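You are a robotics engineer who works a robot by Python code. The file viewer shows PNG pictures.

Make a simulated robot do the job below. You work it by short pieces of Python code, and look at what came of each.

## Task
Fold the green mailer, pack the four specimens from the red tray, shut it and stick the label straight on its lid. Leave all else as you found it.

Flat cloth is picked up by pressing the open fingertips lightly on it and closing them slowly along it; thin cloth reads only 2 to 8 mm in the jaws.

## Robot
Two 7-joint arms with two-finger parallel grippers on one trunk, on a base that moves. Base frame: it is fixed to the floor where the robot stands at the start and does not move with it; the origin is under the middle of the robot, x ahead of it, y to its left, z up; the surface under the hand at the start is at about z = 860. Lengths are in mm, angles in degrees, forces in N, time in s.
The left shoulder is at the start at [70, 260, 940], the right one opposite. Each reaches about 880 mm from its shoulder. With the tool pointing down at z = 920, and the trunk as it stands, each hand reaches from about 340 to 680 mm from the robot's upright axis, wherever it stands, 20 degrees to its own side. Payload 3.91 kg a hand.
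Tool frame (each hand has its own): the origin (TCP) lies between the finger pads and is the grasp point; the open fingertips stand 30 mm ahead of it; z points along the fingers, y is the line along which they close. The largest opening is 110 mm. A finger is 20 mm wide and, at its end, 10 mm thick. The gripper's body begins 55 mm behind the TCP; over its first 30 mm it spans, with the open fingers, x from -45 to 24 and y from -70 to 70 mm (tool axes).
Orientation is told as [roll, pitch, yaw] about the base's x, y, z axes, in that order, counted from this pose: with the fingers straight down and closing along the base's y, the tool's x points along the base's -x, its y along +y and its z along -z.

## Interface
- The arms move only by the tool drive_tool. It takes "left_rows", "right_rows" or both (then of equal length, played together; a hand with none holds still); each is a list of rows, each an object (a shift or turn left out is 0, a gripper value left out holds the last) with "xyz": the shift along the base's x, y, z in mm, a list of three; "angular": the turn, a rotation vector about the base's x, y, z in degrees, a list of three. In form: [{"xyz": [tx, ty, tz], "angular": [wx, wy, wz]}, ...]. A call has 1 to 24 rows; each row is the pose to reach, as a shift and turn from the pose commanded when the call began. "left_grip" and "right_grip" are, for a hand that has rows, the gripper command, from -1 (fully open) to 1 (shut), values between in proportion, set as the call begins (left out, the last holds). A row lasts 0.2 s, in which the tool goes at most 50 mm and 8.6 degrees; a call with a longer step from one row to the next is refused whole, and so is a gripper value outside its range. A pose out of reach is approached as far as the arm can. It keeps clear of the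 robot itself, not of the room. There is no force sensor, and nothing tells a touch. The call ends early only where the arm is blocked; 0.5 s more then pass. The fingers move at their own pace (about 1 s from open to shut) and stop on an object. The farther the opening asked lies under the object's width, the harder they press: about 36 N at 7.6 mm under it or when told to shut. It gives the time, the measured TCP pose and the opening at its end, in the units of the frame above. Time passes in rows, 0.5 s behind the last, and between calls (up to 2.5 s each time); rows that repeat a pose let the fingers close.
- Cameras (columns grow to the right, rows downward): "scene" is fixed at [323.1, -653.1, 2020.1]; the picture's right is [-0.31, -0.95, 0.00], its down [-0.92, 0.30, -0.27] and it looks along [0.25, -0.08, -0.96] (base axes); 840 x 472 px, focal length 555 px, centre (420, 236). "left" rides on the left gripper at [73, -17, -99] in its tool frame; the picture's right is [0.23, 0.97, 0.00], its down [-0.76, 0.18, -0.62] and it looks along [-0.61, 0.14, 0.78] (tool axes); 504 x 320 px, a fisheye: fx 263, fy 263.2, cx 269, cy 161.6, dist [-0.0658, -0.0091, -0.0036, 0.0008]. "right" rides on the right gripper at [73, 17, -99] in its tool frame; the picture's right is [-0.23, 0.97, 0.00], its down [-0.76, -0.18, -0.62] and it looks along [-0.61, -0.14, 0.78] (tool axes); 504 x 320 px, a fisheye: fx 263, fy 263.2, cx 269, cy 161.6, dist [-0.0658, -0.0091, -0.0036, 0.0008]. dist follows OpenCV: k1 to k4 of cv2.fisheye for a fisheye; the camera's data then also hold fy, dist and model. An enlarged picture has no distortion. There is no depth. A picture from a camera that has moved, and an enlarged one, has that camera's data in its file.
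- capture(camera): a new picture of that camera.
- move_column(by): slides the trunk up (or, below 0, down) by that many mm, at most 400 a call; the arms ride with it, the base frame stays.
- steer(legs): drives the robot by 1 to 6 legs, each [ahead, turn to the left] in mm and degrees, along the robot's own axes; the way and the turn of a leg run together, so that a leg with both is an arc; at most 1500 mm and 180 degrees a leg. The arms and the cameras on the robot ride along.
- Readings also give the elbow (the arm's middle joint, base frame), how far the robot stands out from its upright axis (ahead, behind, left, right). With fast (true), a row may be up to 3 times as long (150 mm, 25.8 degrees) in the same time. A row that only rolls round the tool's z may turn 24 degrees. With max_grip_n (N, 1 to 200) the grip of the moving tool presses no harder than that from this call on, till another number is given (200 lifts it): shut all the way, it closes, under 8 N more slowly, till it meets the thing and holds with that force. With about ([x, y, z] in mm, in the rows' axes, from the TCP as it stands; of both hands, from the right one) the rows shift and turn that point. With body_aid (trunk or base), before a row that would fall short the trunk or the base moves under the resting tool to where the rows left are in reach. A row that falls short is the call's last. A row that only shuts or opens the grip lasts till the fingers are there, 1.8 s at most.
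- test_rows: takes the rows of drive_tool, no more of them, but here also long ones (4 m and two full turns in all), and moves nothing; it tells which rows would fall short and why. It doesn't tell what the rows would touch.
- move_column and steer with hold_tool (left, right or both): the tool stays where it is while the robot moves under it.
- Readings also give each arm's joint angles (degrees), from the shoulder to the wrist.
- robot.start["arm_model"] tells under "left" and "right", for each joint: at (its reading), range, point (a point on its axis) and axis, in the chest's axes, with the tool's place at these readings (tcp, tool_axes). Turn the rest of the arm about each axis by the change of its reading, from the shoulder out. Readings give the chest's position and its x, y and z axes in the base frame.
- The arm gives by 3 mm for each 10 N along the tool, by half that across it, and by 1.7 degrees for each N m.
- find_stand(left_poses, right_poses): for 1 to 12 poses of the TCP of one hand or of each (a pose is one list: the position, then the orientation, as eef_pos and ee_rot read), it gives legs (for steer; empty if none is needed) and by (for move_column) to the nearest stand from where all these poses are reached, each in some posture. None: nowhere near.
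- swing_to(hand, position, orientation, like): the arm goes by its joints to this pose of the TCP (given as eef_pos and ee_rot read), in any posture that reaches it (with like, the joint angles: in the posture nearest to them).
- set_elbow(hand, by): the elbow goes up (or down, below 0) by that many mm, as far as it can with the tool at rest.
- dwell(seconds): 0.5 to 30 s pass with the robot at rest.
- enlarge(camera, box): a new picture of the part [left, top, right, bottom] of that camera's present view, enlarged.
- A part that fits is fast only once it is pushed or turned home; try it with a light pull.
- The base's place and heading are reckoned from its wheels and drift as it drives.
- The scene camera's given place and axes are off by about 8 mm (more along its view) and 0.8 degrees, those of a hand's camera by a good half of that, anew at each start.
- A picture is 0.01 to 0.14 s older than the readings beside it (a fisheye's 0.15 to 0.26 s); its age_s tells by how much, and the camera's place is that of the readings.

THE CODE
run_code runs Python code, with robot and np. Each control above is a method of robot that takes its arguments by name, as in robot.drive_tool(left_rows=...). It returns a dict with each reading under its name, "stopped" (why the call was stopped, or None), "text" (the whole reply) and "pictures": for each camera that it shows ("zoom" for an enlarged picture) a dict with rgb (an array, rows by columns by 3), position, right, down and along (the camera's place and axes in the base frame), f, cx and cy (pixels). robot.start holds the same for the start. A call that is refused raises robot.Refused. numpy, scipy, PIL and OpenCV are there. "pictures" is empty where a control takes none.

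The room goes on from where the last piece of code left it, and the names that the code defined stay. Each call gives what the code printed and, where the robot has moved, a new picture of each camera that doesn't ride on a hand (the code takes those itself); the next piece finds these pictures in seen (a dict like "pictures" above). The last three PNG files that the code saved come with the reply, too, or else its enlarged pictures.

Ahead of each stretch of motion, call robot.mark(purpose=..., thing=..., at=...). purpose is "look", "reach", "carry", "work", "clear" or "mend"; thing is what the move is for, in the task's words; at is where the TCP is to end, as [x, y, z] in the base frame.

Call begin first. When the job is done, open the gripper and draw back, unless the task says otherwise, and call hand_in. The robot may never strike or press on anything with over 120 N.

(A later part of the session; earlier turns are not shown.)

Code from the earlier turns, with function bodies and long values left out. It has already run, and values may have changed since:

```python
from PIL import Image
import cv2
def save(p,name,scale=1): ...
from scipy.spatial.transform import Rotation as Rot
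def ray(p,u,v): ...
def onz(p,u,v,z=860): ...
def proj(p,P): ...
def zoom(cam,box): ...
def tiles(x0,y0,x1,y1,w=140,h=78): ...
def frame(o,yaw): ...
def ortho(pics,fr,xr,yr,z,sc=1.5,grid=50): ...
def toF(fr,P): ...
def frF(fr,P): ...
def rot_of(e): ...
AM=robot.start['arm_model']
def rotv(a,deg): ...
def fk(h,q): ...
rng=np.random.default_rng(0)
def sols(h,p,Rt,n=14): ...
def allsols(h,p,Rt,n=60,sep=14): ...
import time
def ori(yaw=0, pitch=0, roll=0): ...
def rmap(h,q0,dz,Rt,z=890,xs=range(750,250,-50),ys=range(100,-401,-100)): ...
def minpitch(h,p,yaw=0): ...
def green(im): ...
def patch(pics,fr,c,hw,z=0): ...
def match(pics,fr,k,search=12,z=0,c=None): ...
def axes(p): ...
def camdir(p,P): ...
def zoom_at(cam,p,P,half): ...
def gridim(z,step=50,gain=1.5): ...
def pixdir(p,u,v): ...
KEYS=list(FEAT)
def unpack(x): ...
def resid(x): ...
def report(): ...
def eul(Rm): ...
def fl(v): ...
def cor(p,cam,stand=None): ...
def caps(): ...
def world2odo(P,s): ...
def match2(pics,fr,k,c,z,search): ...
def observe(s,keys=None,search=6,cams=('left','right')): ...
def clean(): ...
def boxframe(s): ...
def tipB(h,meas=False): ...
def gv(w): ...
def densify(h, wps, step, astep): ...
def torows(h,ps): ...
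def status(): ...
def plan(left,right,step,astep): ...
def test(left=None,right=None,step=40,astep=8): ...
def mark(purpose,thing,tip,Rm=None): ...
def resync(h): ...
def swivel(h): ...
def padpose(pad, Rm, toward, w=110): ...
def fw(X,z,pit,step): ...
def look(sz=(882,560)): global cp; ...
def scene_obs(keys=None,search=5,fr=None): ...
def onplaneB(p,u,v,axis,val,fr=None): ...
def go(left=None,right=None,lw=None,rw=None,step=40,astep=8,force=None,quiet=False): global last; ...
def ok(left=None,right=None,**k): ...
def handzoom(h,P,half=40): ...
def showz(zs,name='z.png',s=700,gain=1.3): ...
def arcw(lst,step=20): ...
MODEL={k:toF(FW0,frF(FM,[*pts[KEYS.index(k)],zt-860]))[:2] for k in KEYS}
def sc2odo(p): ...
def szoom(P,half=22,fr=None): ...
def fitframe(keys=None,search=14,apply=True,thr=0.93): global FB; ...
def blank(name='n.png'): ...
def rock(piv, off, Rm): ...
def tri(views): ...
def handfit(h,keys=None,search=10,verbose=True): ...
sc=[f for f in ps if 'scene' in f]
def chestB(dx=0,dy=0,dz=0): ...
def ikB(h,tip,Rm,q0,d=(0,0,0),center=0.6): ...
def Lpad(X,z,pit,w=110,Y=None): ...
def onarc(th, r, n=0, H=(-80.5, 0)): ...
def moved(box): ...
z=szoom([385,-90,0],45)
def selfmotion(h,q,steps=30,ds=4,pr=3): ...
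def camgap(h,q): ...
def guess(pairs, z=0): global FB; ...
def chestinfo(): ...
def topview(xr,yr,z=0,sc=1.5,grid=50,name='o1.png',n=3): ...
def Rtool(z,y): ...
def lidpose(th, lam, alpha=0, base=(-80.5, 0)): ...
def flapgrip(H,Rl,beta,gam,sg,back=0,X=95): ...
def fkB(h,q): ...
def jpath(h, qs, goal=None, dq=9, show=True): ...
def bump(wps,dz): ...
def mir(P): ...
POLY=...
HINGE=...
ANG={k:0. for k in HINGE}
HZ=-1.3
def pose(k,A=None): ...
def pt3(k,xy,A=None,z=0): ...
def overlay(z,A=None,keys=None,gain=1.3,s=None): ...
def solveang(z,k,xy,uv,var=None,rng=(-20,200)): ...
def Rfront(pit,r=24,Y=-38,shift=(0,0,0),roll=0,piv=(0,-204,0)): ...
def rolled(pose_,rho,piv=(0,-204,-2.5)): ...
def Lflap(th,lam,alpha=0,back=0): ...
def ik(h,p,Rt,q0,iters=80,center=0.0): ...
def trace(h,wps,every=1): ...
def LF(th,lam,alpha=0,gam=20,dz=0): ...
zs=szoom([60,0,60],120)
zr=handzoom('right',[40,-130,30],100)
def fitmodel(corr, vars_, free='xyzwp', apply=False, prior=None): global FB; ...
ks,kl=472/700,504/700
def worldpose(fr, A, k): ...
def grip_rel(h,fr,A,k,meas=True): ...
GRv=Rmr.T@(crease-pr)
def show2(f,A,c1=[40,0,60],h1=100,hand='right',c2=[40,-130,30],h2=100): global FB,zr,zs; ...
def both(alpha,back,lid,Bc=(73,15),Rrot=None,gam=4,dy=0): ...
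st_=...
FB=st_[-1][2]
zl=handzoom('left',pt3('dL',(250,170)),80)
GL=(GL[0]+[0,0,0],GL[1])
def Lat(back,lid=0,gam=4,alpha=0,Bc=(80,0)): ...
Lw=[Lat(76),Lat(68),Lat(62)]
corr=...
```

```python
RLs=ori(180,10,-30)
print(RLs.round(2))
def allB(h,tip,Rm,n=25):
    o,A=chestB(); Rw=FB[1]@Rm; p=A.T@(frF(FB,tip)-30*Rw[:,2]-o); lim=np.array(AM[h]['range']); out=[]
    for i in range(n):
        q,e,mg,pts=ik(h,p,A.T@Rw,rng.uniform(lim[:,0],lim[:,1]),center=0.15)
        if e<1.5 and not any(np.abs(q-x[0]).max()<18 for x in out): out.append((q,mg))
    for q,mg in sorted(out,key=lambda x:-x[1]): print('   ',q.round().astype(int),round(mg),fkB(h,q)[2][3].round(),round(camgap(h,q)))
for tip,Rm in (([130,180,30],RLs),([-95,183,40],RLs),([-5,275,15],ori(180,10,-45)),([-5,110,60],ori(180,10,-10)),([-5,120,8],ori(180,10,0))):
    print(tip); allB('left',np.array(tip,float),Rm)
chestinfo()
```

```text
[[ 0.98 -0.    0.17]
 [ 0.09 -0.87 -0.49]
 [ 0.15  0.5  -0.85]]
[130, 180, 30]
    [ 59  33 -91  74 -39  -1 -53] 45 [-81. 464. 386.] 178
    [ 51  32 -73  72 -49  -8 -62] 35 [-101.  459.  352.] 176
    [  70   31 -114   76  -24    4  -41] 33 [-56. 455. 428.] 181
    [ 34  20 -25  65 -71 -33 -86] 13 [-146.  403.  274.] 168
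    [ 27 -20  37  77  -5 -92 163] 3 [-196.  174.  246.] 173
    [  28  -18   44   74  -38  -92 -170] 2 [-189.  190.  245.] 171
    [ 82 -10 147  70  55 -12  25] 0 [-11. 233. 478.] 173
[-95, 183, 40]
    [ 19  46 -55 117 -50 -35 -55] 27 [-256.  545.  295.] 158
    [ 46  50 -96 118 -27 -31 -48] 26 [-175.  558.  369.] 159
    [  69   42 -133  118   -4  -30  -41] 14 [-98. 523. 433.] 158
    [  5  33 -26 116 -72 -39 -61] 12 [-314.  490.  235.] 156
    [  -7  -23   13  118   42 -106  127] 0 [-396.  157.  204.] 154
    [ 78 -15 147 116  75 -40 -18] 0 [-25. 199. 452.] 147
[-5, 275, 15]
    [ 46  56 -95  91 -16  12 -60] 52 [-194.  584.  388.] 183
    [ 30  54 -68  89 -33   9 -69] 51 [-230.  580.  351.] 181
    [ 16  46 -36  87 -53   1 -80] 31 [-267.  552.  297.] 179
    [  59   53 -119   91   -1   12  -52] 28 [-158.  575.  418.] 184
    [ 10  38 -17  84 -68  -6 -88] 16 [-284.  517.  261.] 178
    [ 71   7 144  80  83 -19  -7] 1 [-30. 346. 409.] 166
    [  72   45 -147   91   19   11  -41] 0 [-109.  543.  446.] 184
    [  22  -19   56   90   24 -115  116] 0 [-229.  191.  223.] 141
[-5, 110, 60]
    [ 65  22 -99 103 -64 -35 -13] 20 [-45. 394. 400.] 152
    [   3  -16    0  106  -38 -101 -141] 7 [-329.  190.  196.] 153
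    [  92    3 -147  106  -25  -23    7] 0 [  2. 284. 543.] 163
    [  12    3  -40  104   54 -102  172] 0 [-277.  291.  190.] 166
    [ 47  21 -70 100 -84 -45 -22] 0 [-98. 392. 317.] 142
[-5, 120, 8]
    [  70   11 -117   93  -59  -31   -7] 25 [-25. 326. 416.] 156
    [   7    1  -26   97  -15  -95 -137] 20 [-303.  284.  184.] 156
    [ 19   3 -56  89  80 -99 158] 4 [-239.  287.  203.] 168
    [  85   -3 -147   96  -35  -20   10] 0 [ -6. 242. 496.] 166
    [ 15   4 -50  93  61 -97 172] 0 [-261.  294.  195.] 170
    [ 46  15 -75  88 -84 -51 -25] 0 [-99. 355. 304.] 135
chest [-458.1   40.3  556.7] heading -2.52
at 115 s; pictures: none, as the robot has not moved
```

```python
def boxpts(x,y,z,d=6):
    g=[np.linspace(a,b,max(2,int(abs(b-a)/d)+1)) for a,b in (x,y,z)]; G=np.stack(np.meshgrid(*g,indexing='ij'),-1)
    m=np.zeros(G.shape[:3],bool); m[[0,-1]]=1; m[:,[0,-1]]=1; m[:,:,[0,-1]]=1; return G[m]
def handpts(h,w):
    P={}; 
    for s,n in ((1,'f+'),(-1,'f-')):
        P[n]=np.vstack([boxpts((-10,10),(s*w/2,s*(w/2+10)),(1,30),3),boxpts((-10,10),(s*w/2,s*(w/2+15)),(-45,1),3),boxpts((-12,12),(s*(w/2+2),s*(w/2+17)),(-55,-45),4)])
    P['body']=np.vstack([boxpts((-24,24),(-60,60),(-105,-55)),boxpts((-45,-24),(-22,22),(-100,-55))])
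    cy=17 if h=='right' else -17
    P['cam']=boxpts((55,95),(cy-18,cy+18),(-125,-85))
    a=np.linspace(0,2*np.pi,24); P['wrist']=np.array([[r*np.cos(t),r*np.sin(t),z] for z,r in ((-110,36),(-125,38),(-140,42),(-160,50),(-190,58),(-220,50)) for t in a])
    return P
def polydist(Q,poly):
    poly=np.array(poly,float); a=poly; b=np.roll(poly,-1,0); d=b-a
    t=np.clip(((Q[:,None,:2]-a)*d).sum(-1)/(d*d).sum(-1),0,1); e=np.linalg.norm(Q[:,None,:2]-a-t[...,None]*d,axis=-1).min(1)
    x,y=Q[:,0,None],Q[:,1,None]; ins=(((a[:,1]>y)!=(b[:,1]>y))&(x<d[:,0]*(y-a[:,1])/(d[:,1]+1e-12)+a[:,0])).sum(1)%2==1
    return np.hypot(np.where(ins,0,e),np.maximum(np.abs(Q[:,2]+1.3)-1.3,0))
def clear(h,tip,Rm,w,A=None,skip=(),lim=12):
    out={}
    for n,p in handpts(h,w).items():
        Q=(p-[0,0,30])@Rm.T+tip
        if Q[:,2].min()+2.6<lim: out[n+':table']=round(Q[:,2].min()+2.6,1)
        for k in POLY:
            if k in skip: continue
            Rk,t=pose(k,A); dd=polydist((Q-t)@Rk,POLY[k]).min()
            if dd<lim: out[n+':'+k]=round(float(dd),1)
    return out
def sweep(h,wps,w,A=None,skip=(),lim=10,step=15):
    for p,Rw in densify(h,[x[:2] for x in wps],step,5):
        tip=toF(FB,p+30*Rw[:,2]); c=clear(h,tip,FB[1].T@Rw,w,A,skip,lim)
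        if c: print('  ',tip.round(),{k:float(v) for k,v in c.items()})
ANG.update(front=87.5,dL=7)
cL,RL=tipB('left'); zt_=RLs[:,2]
S1=np.array([131,181,28.])
Lw=[(cL-RL[:,2]*62,RL),(S1-zt_*105+[0,15,0],RLs),(S1-zt_*50,RLs),(S1,RLs)]
sweep('left',Lw[:1],90); sweep('left',Lw,0); trace('left',Lw)
def Rhold(pit,dz=-1.0,Y=-39.5,shift=(0,0,0)): Rr=ori(90,pit); return (np.array([-80.5,Y,HZ+dz])-Rr@(GRv*[0,1,1])+shift,Rr)
print(Rhold(20,0)[0],tipB('right')[0])
test(Lw,[Rhold(10),Rhold(1)])
```

```text
[164. 153. 153.] {'f-:dL': 9.0}
   [127. 193.  49.] {'f+:ebL': 1.3, 'f-:ebL': 0.0}
   [129. 187.  39.] {'f+:ebL': 0.0, 'f-:ebL': 0.0}
   [131. 181.  28.] {'f+:ebL': 0.0, 'f-:ebL': 0.0}
0 [  40   26  -65   34  -12   80 -109] 0.0 tip [152. 200. 141.] J6 [101. 408.  92.] J5 [ 49. 424. 148.] elb [-132.  425.  295.] cam 141
1 [ 59  46 -76  89 -53  -4 -52] 0.0 tip [113. 248. 118.] J6 [ 75. 356. 305.] J5 [ 64. 398. 370.] elb [-118.  537.  417.] cam 177
2 [ 57  38 -78  81 -49  -6 -55] 0.0 tip [122. 206.  71.] J6 [ 84. 314. 258.] J5 [ 75. 358. 322.] elb [-101.  497.  388.] cam 177
3 [ 54  32 -80  72 -45  -4 -59] 0.0 tip [131. 181.  28.] J6 [ 93. 289. 216.] J5 [ 82. 332. 279.] elb [-93. 461. 365.] cam 177
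[-91.87645627 -39.5         33.03601579] [-89.14618074 -38.71328323  33.03601579]
17 rows; every row is in reach
at 115 s; pictures: scene
```

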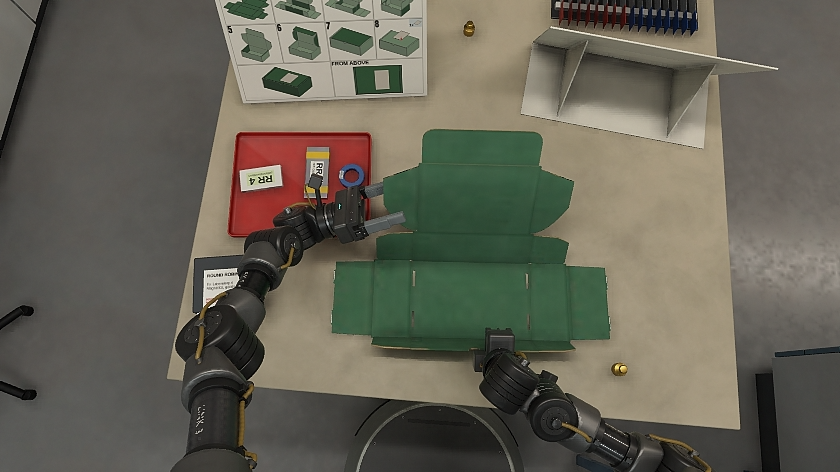

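```python
def simulate(h,wps,w,A0,free,rest,stiff,panels,step=2.0,every=6,start=None,parts=('f+','f-','body')):
    A=dict(A0); HP=handpts(h,w); p=np.vstack([HP[k] for k in parts]); p0,R0_=start or tipB(h); n=0
    import itertools
    dirs=[np.array(d,float) for d in itertools.product((-1,0,1),repeat=len(free)) if any(d)]
    def gap(v,Q):
        B=dict(A); B.update(zip(free,v)); g=1e9
        for k in panels:
            Rk,t=pose(k,B); L=(Q-t)@Rk; m=np.abs(L[:,2])<12
            if m.any(): g=min(g,polydist(L[m],POLY[k]).min())
        return g
    v=np.array([A[k] for k in free],float); rest=np.array(rest,float); stiff=np.array(stiff,float)
    for wpt in wps:
        p1,R1=np.array(wpt[0],float),wpt[1]; rv=Rot.from_matrix(R1@R0_.T).as_rotvec(); m=max(1,int(max(np.linalg.norm(p1-p0),np.linalg.norm(rv)*60)/step))
        for i in range(1,m+1):
            tip=p0+(p1-p0)*i/m; Rm=Rot.from_rotvec(rv*i/m).as_matrix()@R0_; Q=(p-[0,0,30])@Rm.T+tip
            def E(v): return (stiff*(v-rest)**2).sum()+3e5*max(0,3.5-gap(v,Q))**2
            e=E(v)
            for s in (1.0,0.35):
                for it in range(10):
                    c=[(E(v+s*d),j) for j,d in enumerate(dirs)]; e2,j=min(c)
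                    if e2<e: e=e2; v=v+s*dirs[j]
                    else: break
        print('   tip',p1.round(),dict(zip(free,v.round().tolist())),'gap',round(gap(v,Q),1)); p0,R0_=p1,R1
S1=np.array([143,181,30.])
W1=(cL+[22,52,38],Rot.from_rotvec(RL[:,1]*np.radians(-22)).as_matrix()@RL)
if W1[1][2,2]>RL[2,2]: W1=(W1[0],Rot.from_rotvec(RL[:,1]*np.radians(22)).as_matrix()@RL)
Lw0=[W1,(S1-zt_*125+[10,12,0],RLs),(S1-zt_*50,RLs),(S1,RLs)]
sweep('left',Lw0[:1],90); sweep('left',Lw0,0); trace('left',Lw0)
EB=[([118,178,34],RLs),([95,168,42],RLs),([74,153,50],RLs),([60,133,56],RLs),([52,112,58],RLs),([50,98,58],RLs)]
t=time.time(); simulate('left',EB,0,ANG,['ebL','back'],[0,51],[73,250],['ebL','back','dL'],start=(S1,RLs),parts=('f+','f-')); print(time.time()-t)
```

```text
[139. 193.  51.] {'f+:ebL': 7.3, 'f-:ebL': 8.5}
   [141. 187.  41.] {'f+:ebL': 5.8, 'f-:ebL': 8.1}
   [143. 181.  30.] {'f+:ebL': 5.7, 'f-:ebL': 8.1}
0 [  60   30  -86   39  -22   73 -107] 0.0 tip [189. 193. 193.] J6 [182. 412. 214.] J5 [133. 428. 273.] elb [-72. 445. 384.] cam 148
1 [ 69  46 -89  88 -48   2 -48] 0.0 tip [131. 255. 137.] J6 [ 93. 363. 324.] J5 [ 77. 399. 391.] elb [-100.  537.  457.] cam 180
2 [ 64  38 -91  80 -42   0 -50] 0.0 tip [134. 206.  73.] J6 [ 96. 314. 260.] J5 [ 83. 353. 326.] elb [-83. 492. 415.] cam 179
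3 [ 61  31 -92  70 -38   1 -53] 0.0 tip [143. 181.  30.] J6 [105. 289. 218.] J5 [ 91. 327. 284.] elb [-75. 455. 389.] cam 179
   tip [118. 178.  34.] {'ebL': 21.0, 'back': 58.0} gap 3.5
   tip [ 95. 168.  42.] {'ebL': 43.0, 'back': 62.0} gap 3.5
   tip [ 74. 153.  50.] {'ebL': 67.0, 'back': 66.0} gap 3.5
   tip [ 60. 133.  56.] {'ebL': 94.0, 'back': 51.0} gap 3.6
   tip [ 52. 112.  58.] {'ebL': 112.0, 'back': 44.0} gap 3.5
   tip [50. 98. 58.] {'ebL': 121.0, 'back': 37.0} gap 3.4
5.99700665473938
at 115 s; pictures: none, as the robot has not moved
```

```python
EB=[([118,178,34],RLs,28),([95,168,42],RLs,28),([74,153,50],RLs,28),([60,134,54],RLs,28),([52,115,54],RLs,22)]
RH=lambda pit,dz=-1.5: (Rhold(pit,dz)[0]+[2,0.8,0],ori(90,pit))
if ok(Lw0+EB,[RH(10),RH(1)]):
    mark('reach','green mailer, back left ear',S1,RLs)
    go(Lw0[:1],[RH(10),RH(1)],quiet=True); go(Lw0[1:],lw=0)
    mark('work','green mailer, back left ear',*EB[-1][:2]); go(EB)
ANG.update(ebL=108,back=48)
show2(FB,ANG,c1=[30,100,40],h1=70,hand='right',c2=[50,130,50],h2=100)
```

```text
23 rows; every row is in reach
left tip cmd [143. 181.  30.] meas-cmd [5.2 3.4 2.3] rot [ 0.  -0.6  0.8] w 0.1 q [ 54  31 -76  68 -47  -5 -62]
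right tip cmd [-78.1 -38.7  33.4] meas-cmd [-3.1  0.9 -1.2] rot [ 0.   0.5 -0.1] w 2.4 q [   6   -1  -37  104    8 -108  -63]
left tip cmd [ 52. 115.  54.] meas-cmd [-1.1 -1.  -0.4] rot [-0.   0.   0.2] w 0.1 q [ 48  33 -75  94 -48 -22 -47]
right tip cmd [-78.1 -38.7  33.4] meas-cmd [0.1 1.9 0.2] rot [-0.1 -0.3 -0. ] w 2.4 q [   6    0  -37  104    8 -108  -62]
at 121 s; pictures: scene, z.png
```

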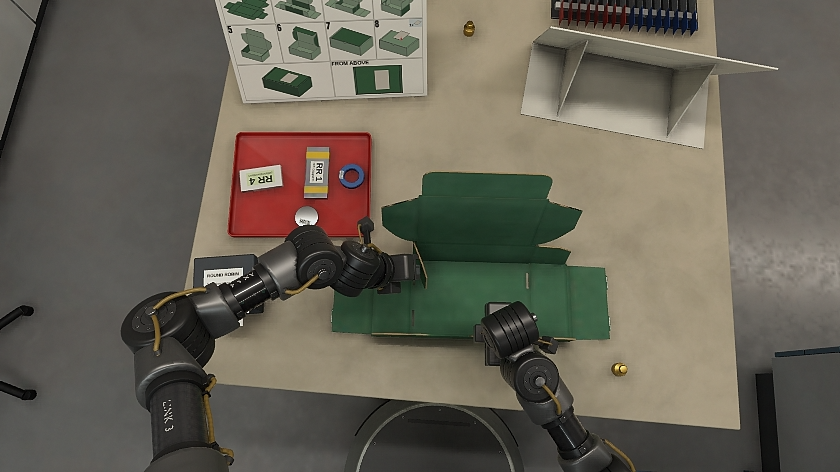

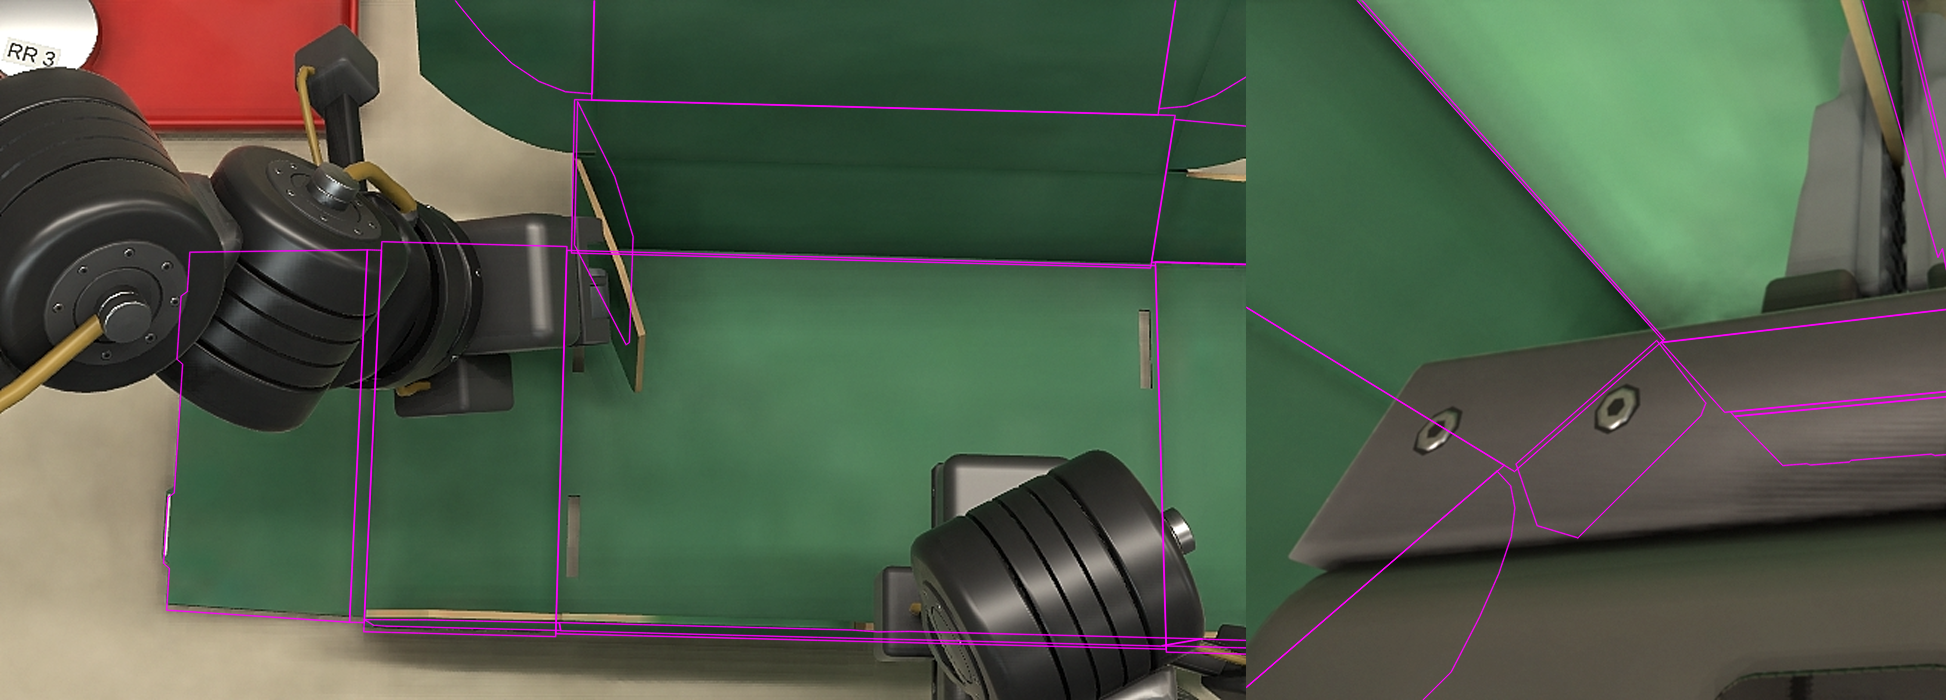

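```python
Lw1=[([30,150,66],RLs),([-5,185,100],RLs),([-60,188,108],RLs),([-108,184,100],RLs),([-108,174,44],RLs)]
EF=[([-80,174,42],RLs,28),([-55,163,42],RLs,28),([-38,144,42],RLs,28),([-30,124,42],RLs,22),([-30,108,42],RLs,22)]
B=dict(ANG); B.update(ebL=50,back=51); sweep('left',Lw1,0,B,skip=('ebL',))
simulate('left',EF,0,ANG,['efL'],[0],[73],['efL'],start=Lw1[-1],parts=('f+','f-'))
if ok(Lw1+EF):
    mark('reach','green mailer, front left ear',*Lw1[-1]); go(Lw1,step=48)
    mark('work','green mailer, front left ear',*EF[-1][:2]); go(EF)
ANG.update(ebL=50,back=51,efL=112)
show2(FB,ANG,c1=[30,100,40],h1=70,hand='left',c2=[60,150,50],h2=120)
```

```text
tip [-80. 174.  42.] {'efL': 22.0} gap 3.7
   tip [-55. 163.  42.] {'efL': 55.0} gap 3.5
   tip [-38. 144.  42.] {'efL': 81.0} gap 3.7
   tip [-30. 124.  42.] {'efL': 108.0} gap 3.5
   tip [-30. 108.  42.] {'efL': 125.0} gap 3.4
16 rows; every row is in reach
left tip cmd [-108.  174.   44.] meas-cmd [-2.3 -0.3  1.7] rot [-0.   0.   0.1] w 0.1 q [ 32  49 -76 120 -38 -36 -51]
right tip cmd [-78.1 -38.7  33.4] meas-cmd [0.2 2.4 0.3] rot [-0.1 -0.3  0.1] w 2.4 q [   6    0  -37  104    8 -108  -63]
left tip cmd [-30. 108.  42.] meas-cmd [-0.5  0.2  0.6] rot [-0.   0.   0.2] w 0.1 q [ 40  36 -75 107 -46 -33 -45]
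right tip cmd [-78.1 -38.7  33.4] meas-cmd [0.2 2.2 0.2] rot [-0.1 -0.3 -0.1] w 2.4 q [   6    0  -37  104    8 -108  -63]
at 125 s; pictures: scene, z.png
```

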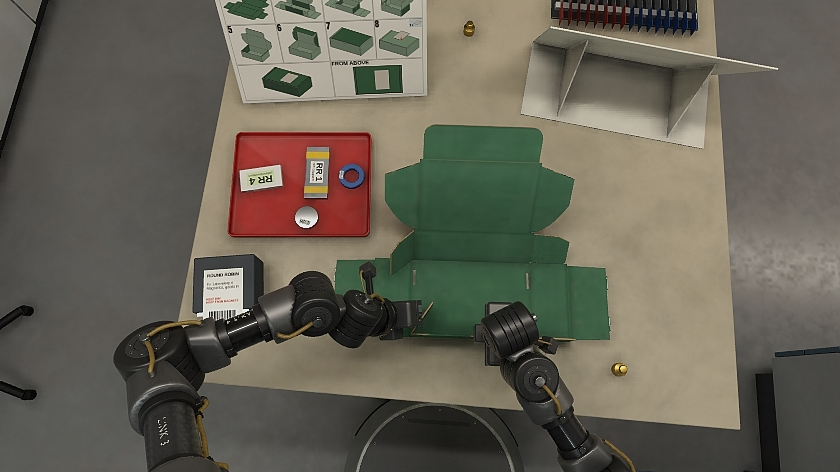

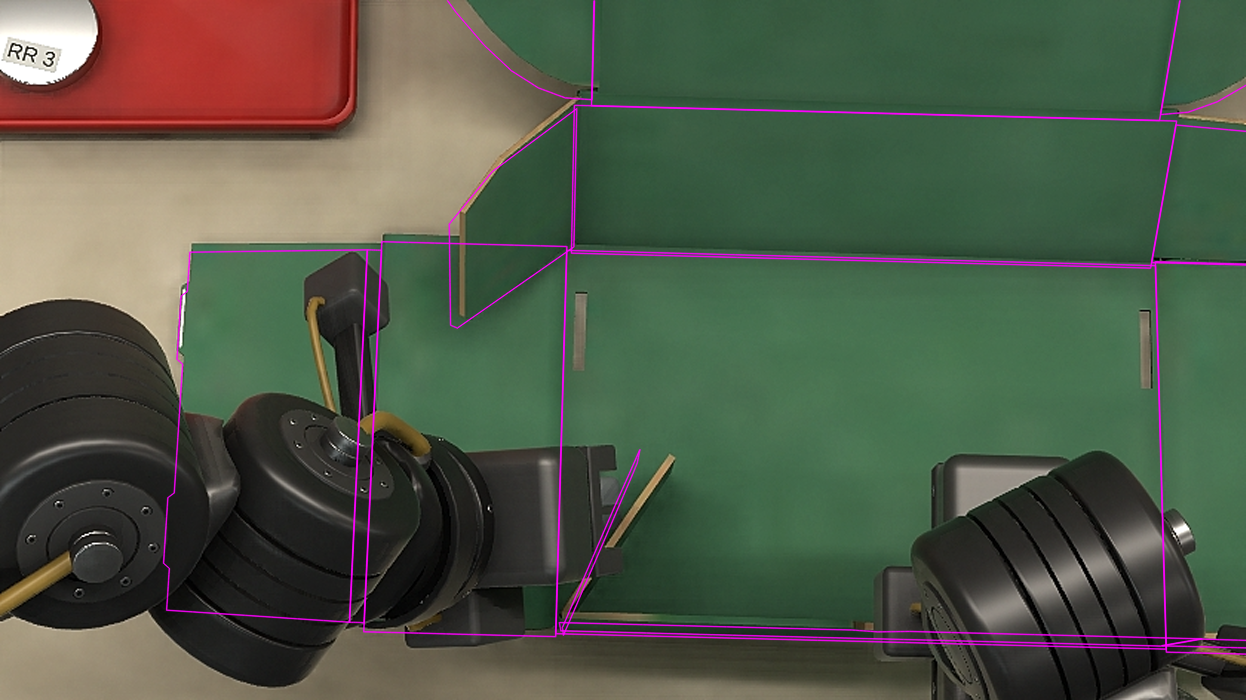

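```python
import inspect
print(ANG); print(POLY.keys()); print(HINGE)
status()
```

```text
{'front': 87.5, 'back': 51, 'lid': np.float64(-0.44989262482791753), 'tuck': 0.0, 'efL': 112, 'ebL': 50, 'dL': 7, 'oL': 0.0, 'bL': 0.0, 'iL': 0.0, 'efR': 0.0, 'ebR': 0.0, 'dR': 0.0, 'oR': 0.0, 'bR': 0.0, 'iR': 0.0}
dict_keys(['floor', 'front', 'back', 'lid', 'tuck', 'efL', 'ebL', 'dL', 'oL', 'bL', 'iL', 'efR', 'ebR', 'dR', 'oR', 'bR', 'iR'])
{'front': ('floor', (-80.5, 0), (0, 1, 0)), 'back': ('floor', (80, 0), (0, -1, 0)), 'lid': ('back', (157, 0), (0, -1, 0)), 'tuck': ('lid', (314.5, 0), (0, -1, 0)), 'efL': ('front', (0, 123), (1, 0, 0)), 'ebL': ('back', (0, 123), (1, 0, 0)), 'dL': ('lid', (0, 116), (1, 0, 0)), 'oL': ('floor', (0, 125), (1, 0, 0)), 'bL': ('oL', (0, 203.5), (1, 0, 0)), 'iL': ('bL', (0, 209.5), (1, 0, 0)), 'efR': ('front', (0, -123), (-1, 0, 0)), 'ebR': ('back', (0, -123), (-1, 0, 0)), 'dR': ('lid', (0, -116), (-1, 0, 0)), 'oR': ('floor', (0, -125), (-1, 0, 0)), 'bR': ('oR', (0, -203.5), (-1, 0, 0)), 'iR': ('bR', (0, -209.5), (-1, 0, 0))}
left tip cmd [-30. 108.  42.] meas-cmd [-0.5  0.2  0.6] rot [-0.   0.   0.2] w 0.1 q [ 40  36 -75 107 -46 -33 -45]
right tip cmd [-78.1 -38.7  33.4] meas-cmd [0.2 2.2 0.2] rot [-0.1 -0.3 -0.1] w 2.4 q [   6    0  -37  104    8 -108  -63]
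at 125 s; pictures: none, as the robot has not moved
```

```python
look()
```

```text
at 125 s; pictures: l.png
```

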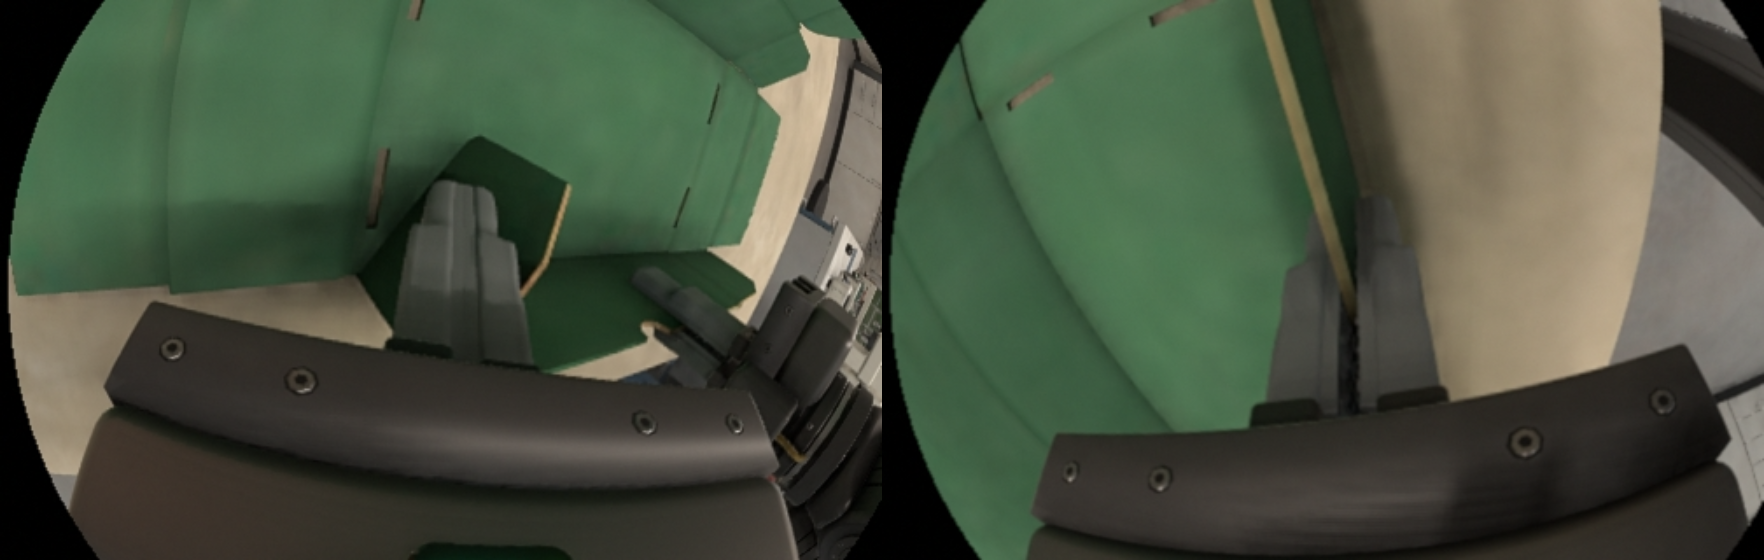

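```python
print(KEYS, {k:MODEL[k] for k in KEYS})
fitframe(apply=False)
z=szoom([60,60,30],330); Image.fromarray(overlay(z,ANG,s=1000)).save('z.png')
sc=robot.capture(camera='scene')['pictures']['scene']['rgb']; Image.fromarray(cv2.resize(sc,None,fx=2,fy=2,interpolation=cv2.INTER_CUBIC)).save('s.png')
```

```text
['s1', 's2', 's3', 's4', 'notch', 'il_b', 'il_f', 'ir_b', 'ir_f', 'efl', 'efr', 'ebl', 'ebr', 'dl', 'dr', 'tl', 'tr', 'gl', 'gr', 'jl', 'jr', 'kl', 'kr'] {'s1': array([ 42.34662967, 119.2778184 ]), 's2': array([-42.44834372, 118.88098646]), 's3': array([  42.8489188 , -119.13492684]), 's4': array([ -42.74720475, -119.02387802]), 'notch': array([-152.66013715,   -0.66255815]), 'il_b': array([ 74.19909308, 284.7598663 ]), 'il_f': array([-76.12142737, 284.19226994]), 'ir_b': array([  75.17450195, -284.07649008]), 'ir_f': array([ -73.88927425, -284.56597864]), 'efl': array([-143.46999825,  191.86255653]), 'efr': array([-141.92663359, -192.7297496 ]), 'ebl': array([141.49370474, 192.20038645]), 'ebr': array([ 142.05226013, -191.86100447]), 'dl': array([283.65911131, 183.10070052]), 'dr': array([ 284.84172954, -181.46208495]), 'tl': array([377.77415337, 103.84273747]), 'tr': array([ 378.59726063, -101.45715108]), 'gl': array([160.44212304, 125.05556162]), 'gr': array([ 160.78872304, -123.18645891]), 'jl': array([-82.10322231, 201.61386883]), 'jr': array([ -81.27377801, -202.71686992]), 'kl': array([ 81.11838359, 202.29699556]), 'kr': array([  81.55199949, -201.76698036])}
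drop dl [-10.8  10.1]
drop ebr [-8.5 -8.3]
drop tl [ 6.3 -0.5]
drop kr [-0.4 -2.5]
shift [ 2.  -1.6] turn -0.47 ['s1', 's3', 'il_b', 'ir_b', 'ir_f'] res 2.53
Traceback (most recent call last):
  File "code94", line 3, in <module>
    z=szoom([60,60,30],330); Image.fromarray(overlay(z,ANG,s=1000)).save('z.png')
  File "code38", line 11, in szoom
    def szoom(P,half=22,fr=None): return sc2odo(zoom_at('scene',SCN,frF(fr or FB,P),half))
                                                ~~~~~~~^^^^^^^^^^^^^^^^^^^^^^^^^^^^^^^^^^
  File "code15", line 24, in zoom_at
    return zoom(cam,[u0,v0,u0+2*half,v0+2*half])
  File "code4", line 3, in zoom
    def zoom(cam,box): return robot.enlarge(camera=cam,box=[int(b) for b in box])['pictures']['zoom']
                              ~~~~~~~~~~~~~^^^^^^^^^^^^^^^^^^^^^^^^^^^^^^^^^^^^^^
Refused: -188 is not a number from 0 to 472
at 125 s; pictures: 775_zoom.png, 776_zoom.png, 777_zoom.png
```

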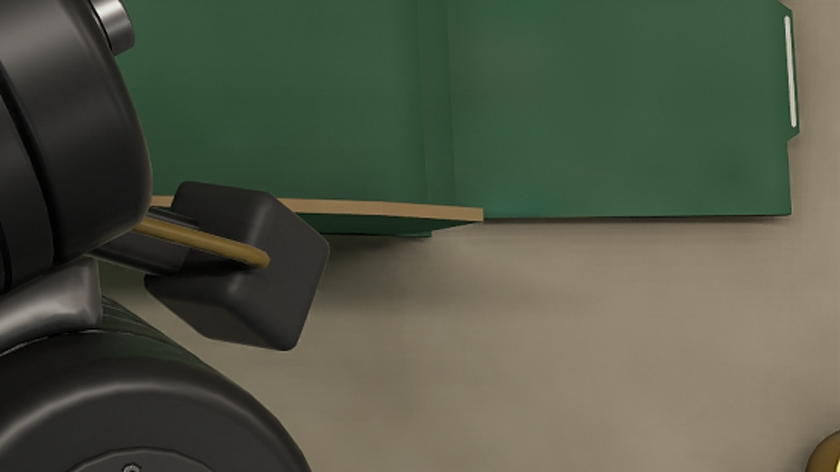

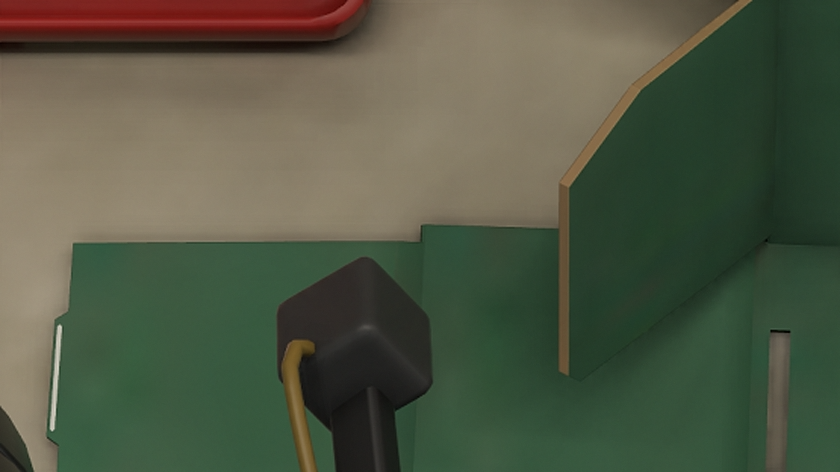

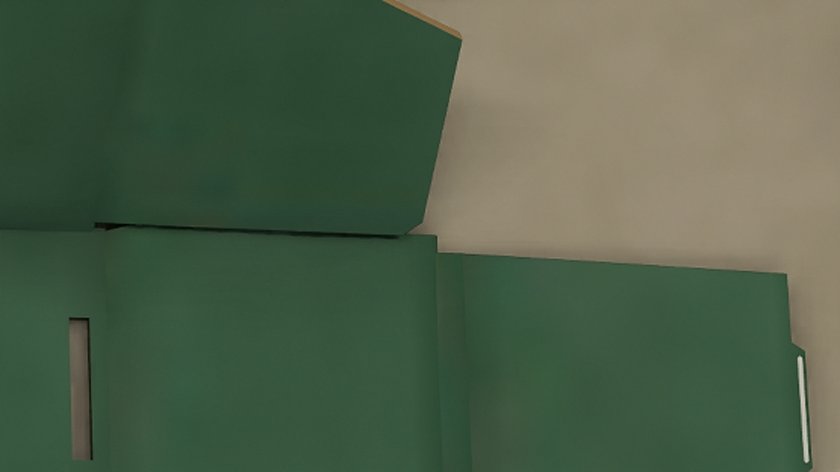

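```python
z=szoom([60,40,30],110); Image.fromarray(overlay(z,ANG,s=900)).save('z.png')
sc=robot.capture(camera='scene')['pictures']['scene']['rgb']; Image.fromarray(cv2.resize(sc,None,fx=2,fy=2,interpolation=cv2.INTER_CUBIC)).save('s.png')
```

```text
at 125 s; pictures: z.png, s.png
```

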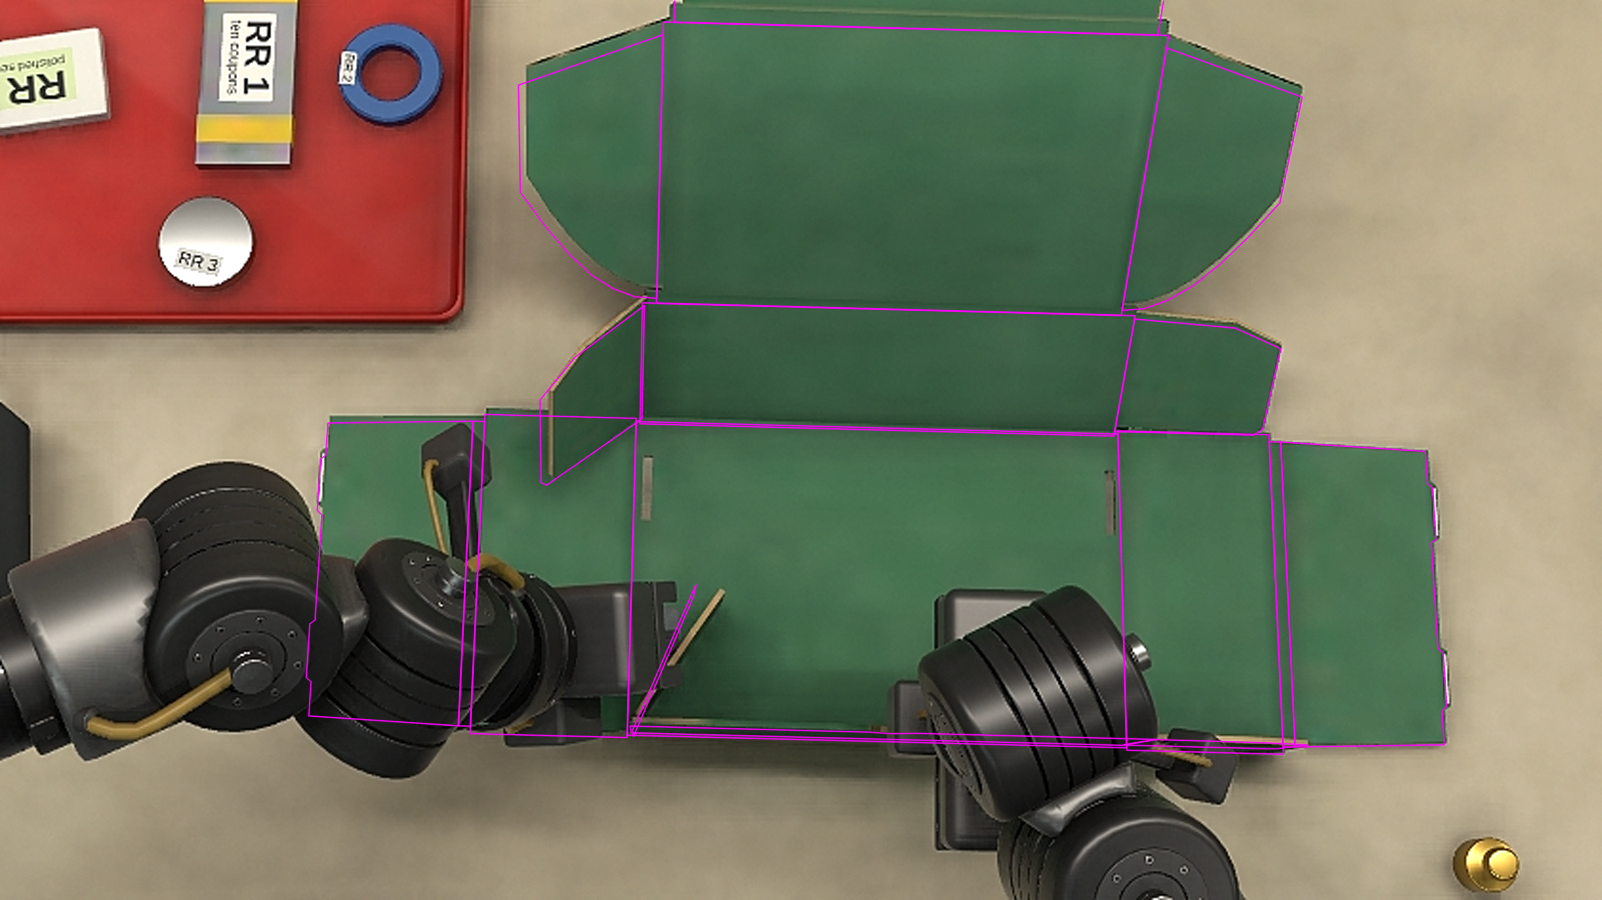

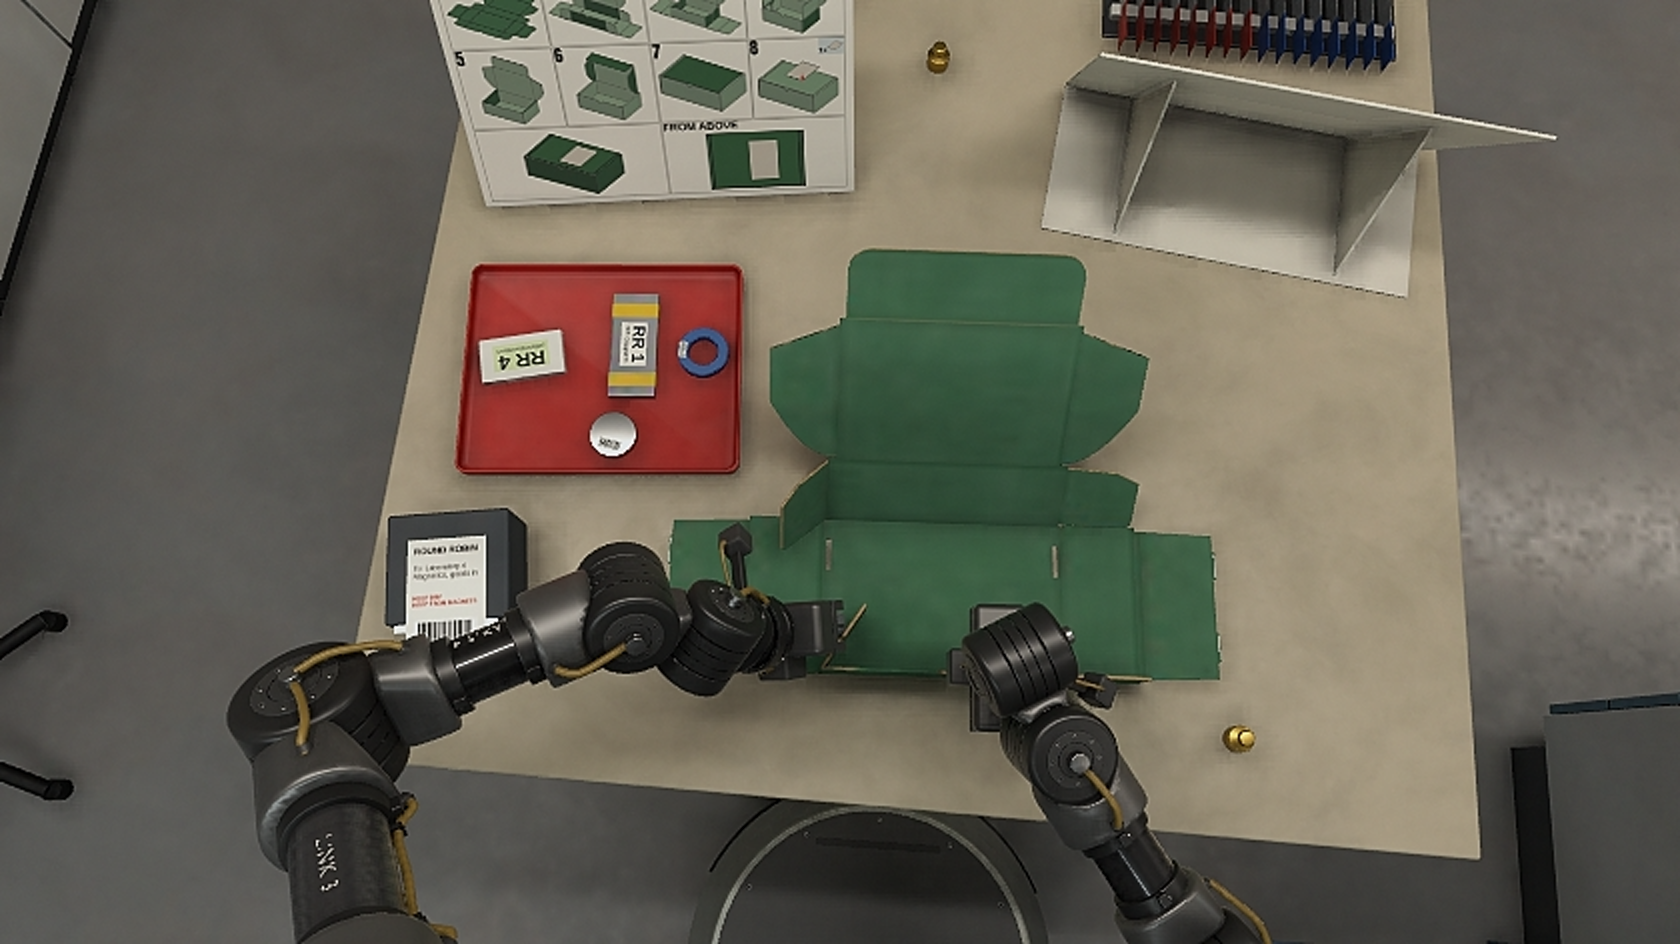

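```python
print(AM['left']['range'],AM['right']['range'])
chestinfo()
print(RH(1),RH(30)[0])
```

```text
[[-66.0, 170.0], [-23.0, 147.0], [-147.0, 147.0], [2.0, 144.0], [-84.0, 84.0], [-115.0, 115.0], [-172.0, 172.0]] [[-66.0, 170.0], [-23.0, 147.0], [-147.0, 147.0], [2.0, 144.0], [-84.0, 84.0], [-115.0, 115.0], [-172.0, 172.0]]
chest [-458.8   42.2  557.5] heading -2.53
(array([-78.07793744, -38.7       ,  33.36915261]), array([[-1.11005393e-16, -9.99847695e-01,  1.74524064e-02],
       [-1.00000000e+00,  1.11022302e-16,  0.00000000e+00],
       [-1.93760635e-18, -1.74524064e-02, -9.99847695e-01]])) [-95.66600891 -38.7         29.03887365]
at 125 s; pictures: none, as the robot has not moved
```

```python
print('HZ',HZ,'GRv',GRv)
def cap(Dp,tau,w,X=-10,pit=8,s=1):
    # Dp: (|Y|,z) of the outer finger's pad edge; fingers tilted inward by tau
    Rm=ori(180,pit,-tau*s); return padpose([X,Dp[0]*s,Dp[1]],Rm,[0,-s*np.cos(np.radians(tau)),np.sin(np.radians(tau))],w),Rm
W=[((-30,108,42),RLs),((-40,200,70),ori(180,15,-35)),((-40,300,40),ori(180,20,-42)),((-40,262,9),ori(180,20,-45)),((-30,240,55),ori(180,15,-45)),((-20,190,95),ori(180,12,-45)),((-10,140,105),ori(180,10,-45)),cap((129,60),45,50),cap((129,60),20,50),cap((129,55),0,45),cap((129,15),0,9)]
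trace('left',W)
for ro in (35,50,65):
    u=np.array([np.cos(np.radians(51)),0,np.sin(np.radians(51))]); n=np.array([-u[2],0,u[0]])
    zt=np.sin(np.radians(ro))*np.array([0,1,0])-np.cos(np.radians(ro))*u
    for sg in (1,-1):
        print('roll',ro,sg); allB('right',np.array([80,-160,0])+40*u,Rtool(zt,sg*n),n=12)
```

```text
HZ -1.3 GRv [ 1.83303338  1.05323703 36.15627787]
0 [ 40  35 -75 106 -46 -33 -46] 0.0 tip [-30. 108.  42.] J6 [-68. 216. 230.] J5 [-51. 277. 275.] elb [-153.  484.  314.] cam 157
1 [ 34  53 -71 115 -34 -25 -55] 0.0 tip [-40. 200.  70.] J6 [-97. 322. 244.] J5 [-97. 386. 288.] elb [-217.  576.  353.] cam 165
2 [ 23  64 -70 105 -15  -3 -68] 0.0 tip [-40. 300.  40.] J6 [-115.  438.  194.] J5 [-140.  490.  246.] elb [-278.  621.  383.] cam 178
3 [ 21  57 -71 100 -13  -2 -70] 0.0 tip [-40. 262.   9.] J6 [-115.  408.  155.] J5 [-141.  462.  205.] elb [-271.  596.  346.] cam 178
4 [ 29  58 -71 106 -24  -4 -63] 0.0 tip [-30. 240.  55.] J6 [-87. 390. 205.] J5 [-104.  447.  255.] elb [-246.  598.  364.] cam 177
5 [ 36  54 -70 111 -32 -10 -54] 0.0 tip [-20. 190.  95.] J6 [-66. 342. 247.] J5 [-74. 404. 294.] elb [-212.  580.  363.] cam 174
6 [ 40  47 -71 110 -37 -13 -49] 0.0 tip [-10. 140. 105.] J6 [-48. 293. 258.] J5 [-50. 357. 303.] elb [-178.  547.  349.] cam 172
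7 [ 40  41 -72 104 -37 -13 -51] 0.0 tip [-10. 111.  78.] J6 [-41. 265. 232.] J5 [-40. 329. 276.] elb [-167.  518.  330.] cam 172
8 [ 53  29 -82 105 -63 -34 -27] 0.0 tip [-10. 106.  69.] J6 [-41. 180. 273.] J5 [-12. 222. 332.] elb [-90. 442. 354.] cam 154
9 [ 64  13 -95  96 -80 -35  -6] 0.0 tip [-10. 106.  55.] J6 [-41. 106. 273.] J5 [ -6. 111. 342.] elb [-40. 338. 388.] cam 152
10 [ 61  15 -99  92 -71 -36 -14] 0.0 tip [-10. 124.  15.] J6 [-41. 124. 233.] J5 [ -5. 135. 301.] elb [-50. 353. 374.] cam 151
roll 35 1
roll 35 -1
roll 50 1
roll 50 -1
roll 65 1
roll 65 -1
at 125 s; pictures: none, as the robot has not moved
```

```python
def inplane(phi,uu,Y,ro,sg):
    u=np.array([np.cos(np.radians(phi)),0,np.sin(np.radians(phi))]); n=np.array([-u[2],0,u[0]])
    zt=np.sin(np.radians(ro))*np.array([0,1,0])-np.cos(np.radians(ro))*u
    return np.array([80,Y,HZ])+uu*u,Rtool(zt,sg*n)
print(ori(90,0).round(2))
for phi in (51,90):
  for ro in (75,90,105):
    print('dust',phi,ro); allB('right',*inplane(phi,175,-145,ro,1),n=8)
for pit in (-10,0,10):
    print('straddle',pit); allB('right',np.array([100,-135,20]),ori(90,pit,45),n=8)
```

```text
[[-0. -1.  0.]
 [-1.  0.  0.]
 [ 0.  0. -1.]]
dust 51 75
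dust 51 90
dust 51 105
dust 90 75
    [ 53  39 -71  64 -50  50  21] 34 [-155. -446.  376.] 186
dust 90 90
    [ 53  37 -95  58   8  71  57] 44 [-156. -436.  363.] 164
    [  54   35 -106   53   36   71   79] 41 [-149. -423.  358.] 151
    [ 51  33 -75  51 -45  71  17] 39 [-145. -416.  355.] 181
dust 90 105
    [ 45  28 -78  40 -11  89  41] 26 [-155. -383.  317.] 160
    [ 41  25 -79  36  29  92  76] 23 [-166. -363.  295.] 136
straddle -10
    [  64   14 -114   29  -41   56   25] 27 [ -73. -296.  381.] 184
    [  42  -10   44   42    5 -102 -124] 13 [-132. -189.  291.] 142
    [  68   17 -137   42    0   56   61] 10 [ -71. -326.  400.] 170
straddle 0
    [ 51  20 -59  35 -68  14  -4] 16 [-110. -337.  342.] 186
    [  70   24 -135   58    2   38   59] 12 [ -79. -367.  418.] 177
    [  37  -15   45   56   18 -101 -137] 8 [-157. -152.  274.] 150
    [ 65   5 147  26  75   3 130] 0 [ -73. -282.  376.] 178
straddle 10
    [ 56  33 -94  66 -27  19  31] 53 [-135. -415.  368.] 184
    [ 34  19 -20  51 -73 -16 -11] 11 [-180. -343.  274.] 168
    [ 66  -8 120  47  79 -33 127] 5 [ -60. -211.  389.] 186
at 125 s; pictures: none, as the robot has not moved
```

```python
R20=ori(180,20,-45)
L1=[((-32,135,66),ori(180,11,-32),25),((-36,185,98),ori(180,14,-36)),((-40,255,85),ori(180,18,-42)),((-40,305,45),R20),((-40,305,20),R20,20)]
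A=dict(ANG); A.update(efL=55,ebL=54,front=90)
sweep('left',L1[1:],0,A,lim=8)
trace('left',L1)
h0=tipB('right')
R1=[(h0[0],h0[1])]*3+[RH(p) for p in (9,17,25,32)]+[rolled(RH(32),r) for r in (3.5,7)]
trace('right',R1[3:])
test(L1,R1)
# dispenser place
z=szoom([10,470,80],45); showz([z])
```

```text
[-31. 119.  50.] {'f-:efL': 0.0}
   [-32. 130.  58.] {'f+:efL': 5.7, 'f-:efL': 0.0}
   [-33. 141.  66.] {'f+:efL': 2.0, 'f-:efL': 0.0}
   [-33. 152.  74.] {'f+:efL': 1.7, 'f-:efL': 1.1}
0 [ 40  41 -73 112 -45 -30 -45] 0.0 tip [-32. 135.  66.] J6 [-74. 249. 249.] J5 [-59. 311. 295.] elb [-165.  517.  330.] cam 159
1 [ 37  52 -70 118 -39 -25 -48] 0.0 tip [-36. 185.  98.] J6 [-89. 310. 271.] J5 [-85. 374. 315.] elb [-202.  571.  359.] cam 163
2 [ 28  63 -69 114 -23 -11 -61] 0.0 tip [-40. 255.  85.] J6 [-108.  395.  241.] J5 [-124.  455.  287.] elb [-261.  617.  386.] cam 174
3 [ 22  64 -69 104 -14   2 -68] 0.0 tip [-40. 305.  45.] J6 [-115.  451.  191.] J5 [-143.  501.  244.] elb [-283.  624.  386.] cam 180
4 [ 21  62 -70  99 -13   3 -70] 0.0 tip [-40. 305.  20.] J6 [-115.  451.  166.] J5 [-143.  499.  220.] elb [-281.  615.  370.] cam 180
0 [   5    5  -44  108    7 -102  -55] 0.0 tip [-83. -39.  33.] J6 [-117.  -39.  250.] J5 [-177.  -82.  225.] elb [-346. -238.  182.] cam 88
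1 [  8  13 -56 112   7 -95 -42] 0.0 tip [-88. -39.  32.] J6 [-152.  -39.  242.] J5 [-200.  -96.  220.] elb [-332. -287.  190.] cam 87
2 [ 20  21 -77 114   7 -91 -21] 0.0 tip [-93. -39.  30.] J6 [-186.  -39.  230.] J5 [-210. -111.  217.] elb [-274. -336.  219.] cam 85
3 [  37   22 -103  114    6  -90    4] 0.0 tip [-97. -39.  28.] J6 [-213.  -39.  215.] J5 [-209. -116.  218.] elb [-193. -345.  265.] cam 88
4 [  38   24 -103  117    6  -87    5] 0.0 tip [-97. -41.  38.] J6 [-213.  -52.  225.] J5 [-209. -130.  226.] elb [-193. -359.  272.] cam 92
5 [  39   27 -103  119    7  -85    7] 0.0 tip [-97. -44.  48.] J6 [-213.  -66.  233.] J5 [-210. -144.  235.] elb [-192. -373.  279.] cam 96
10 rows; every row is in reach
at 125 s; pictures: scene, z.png
```

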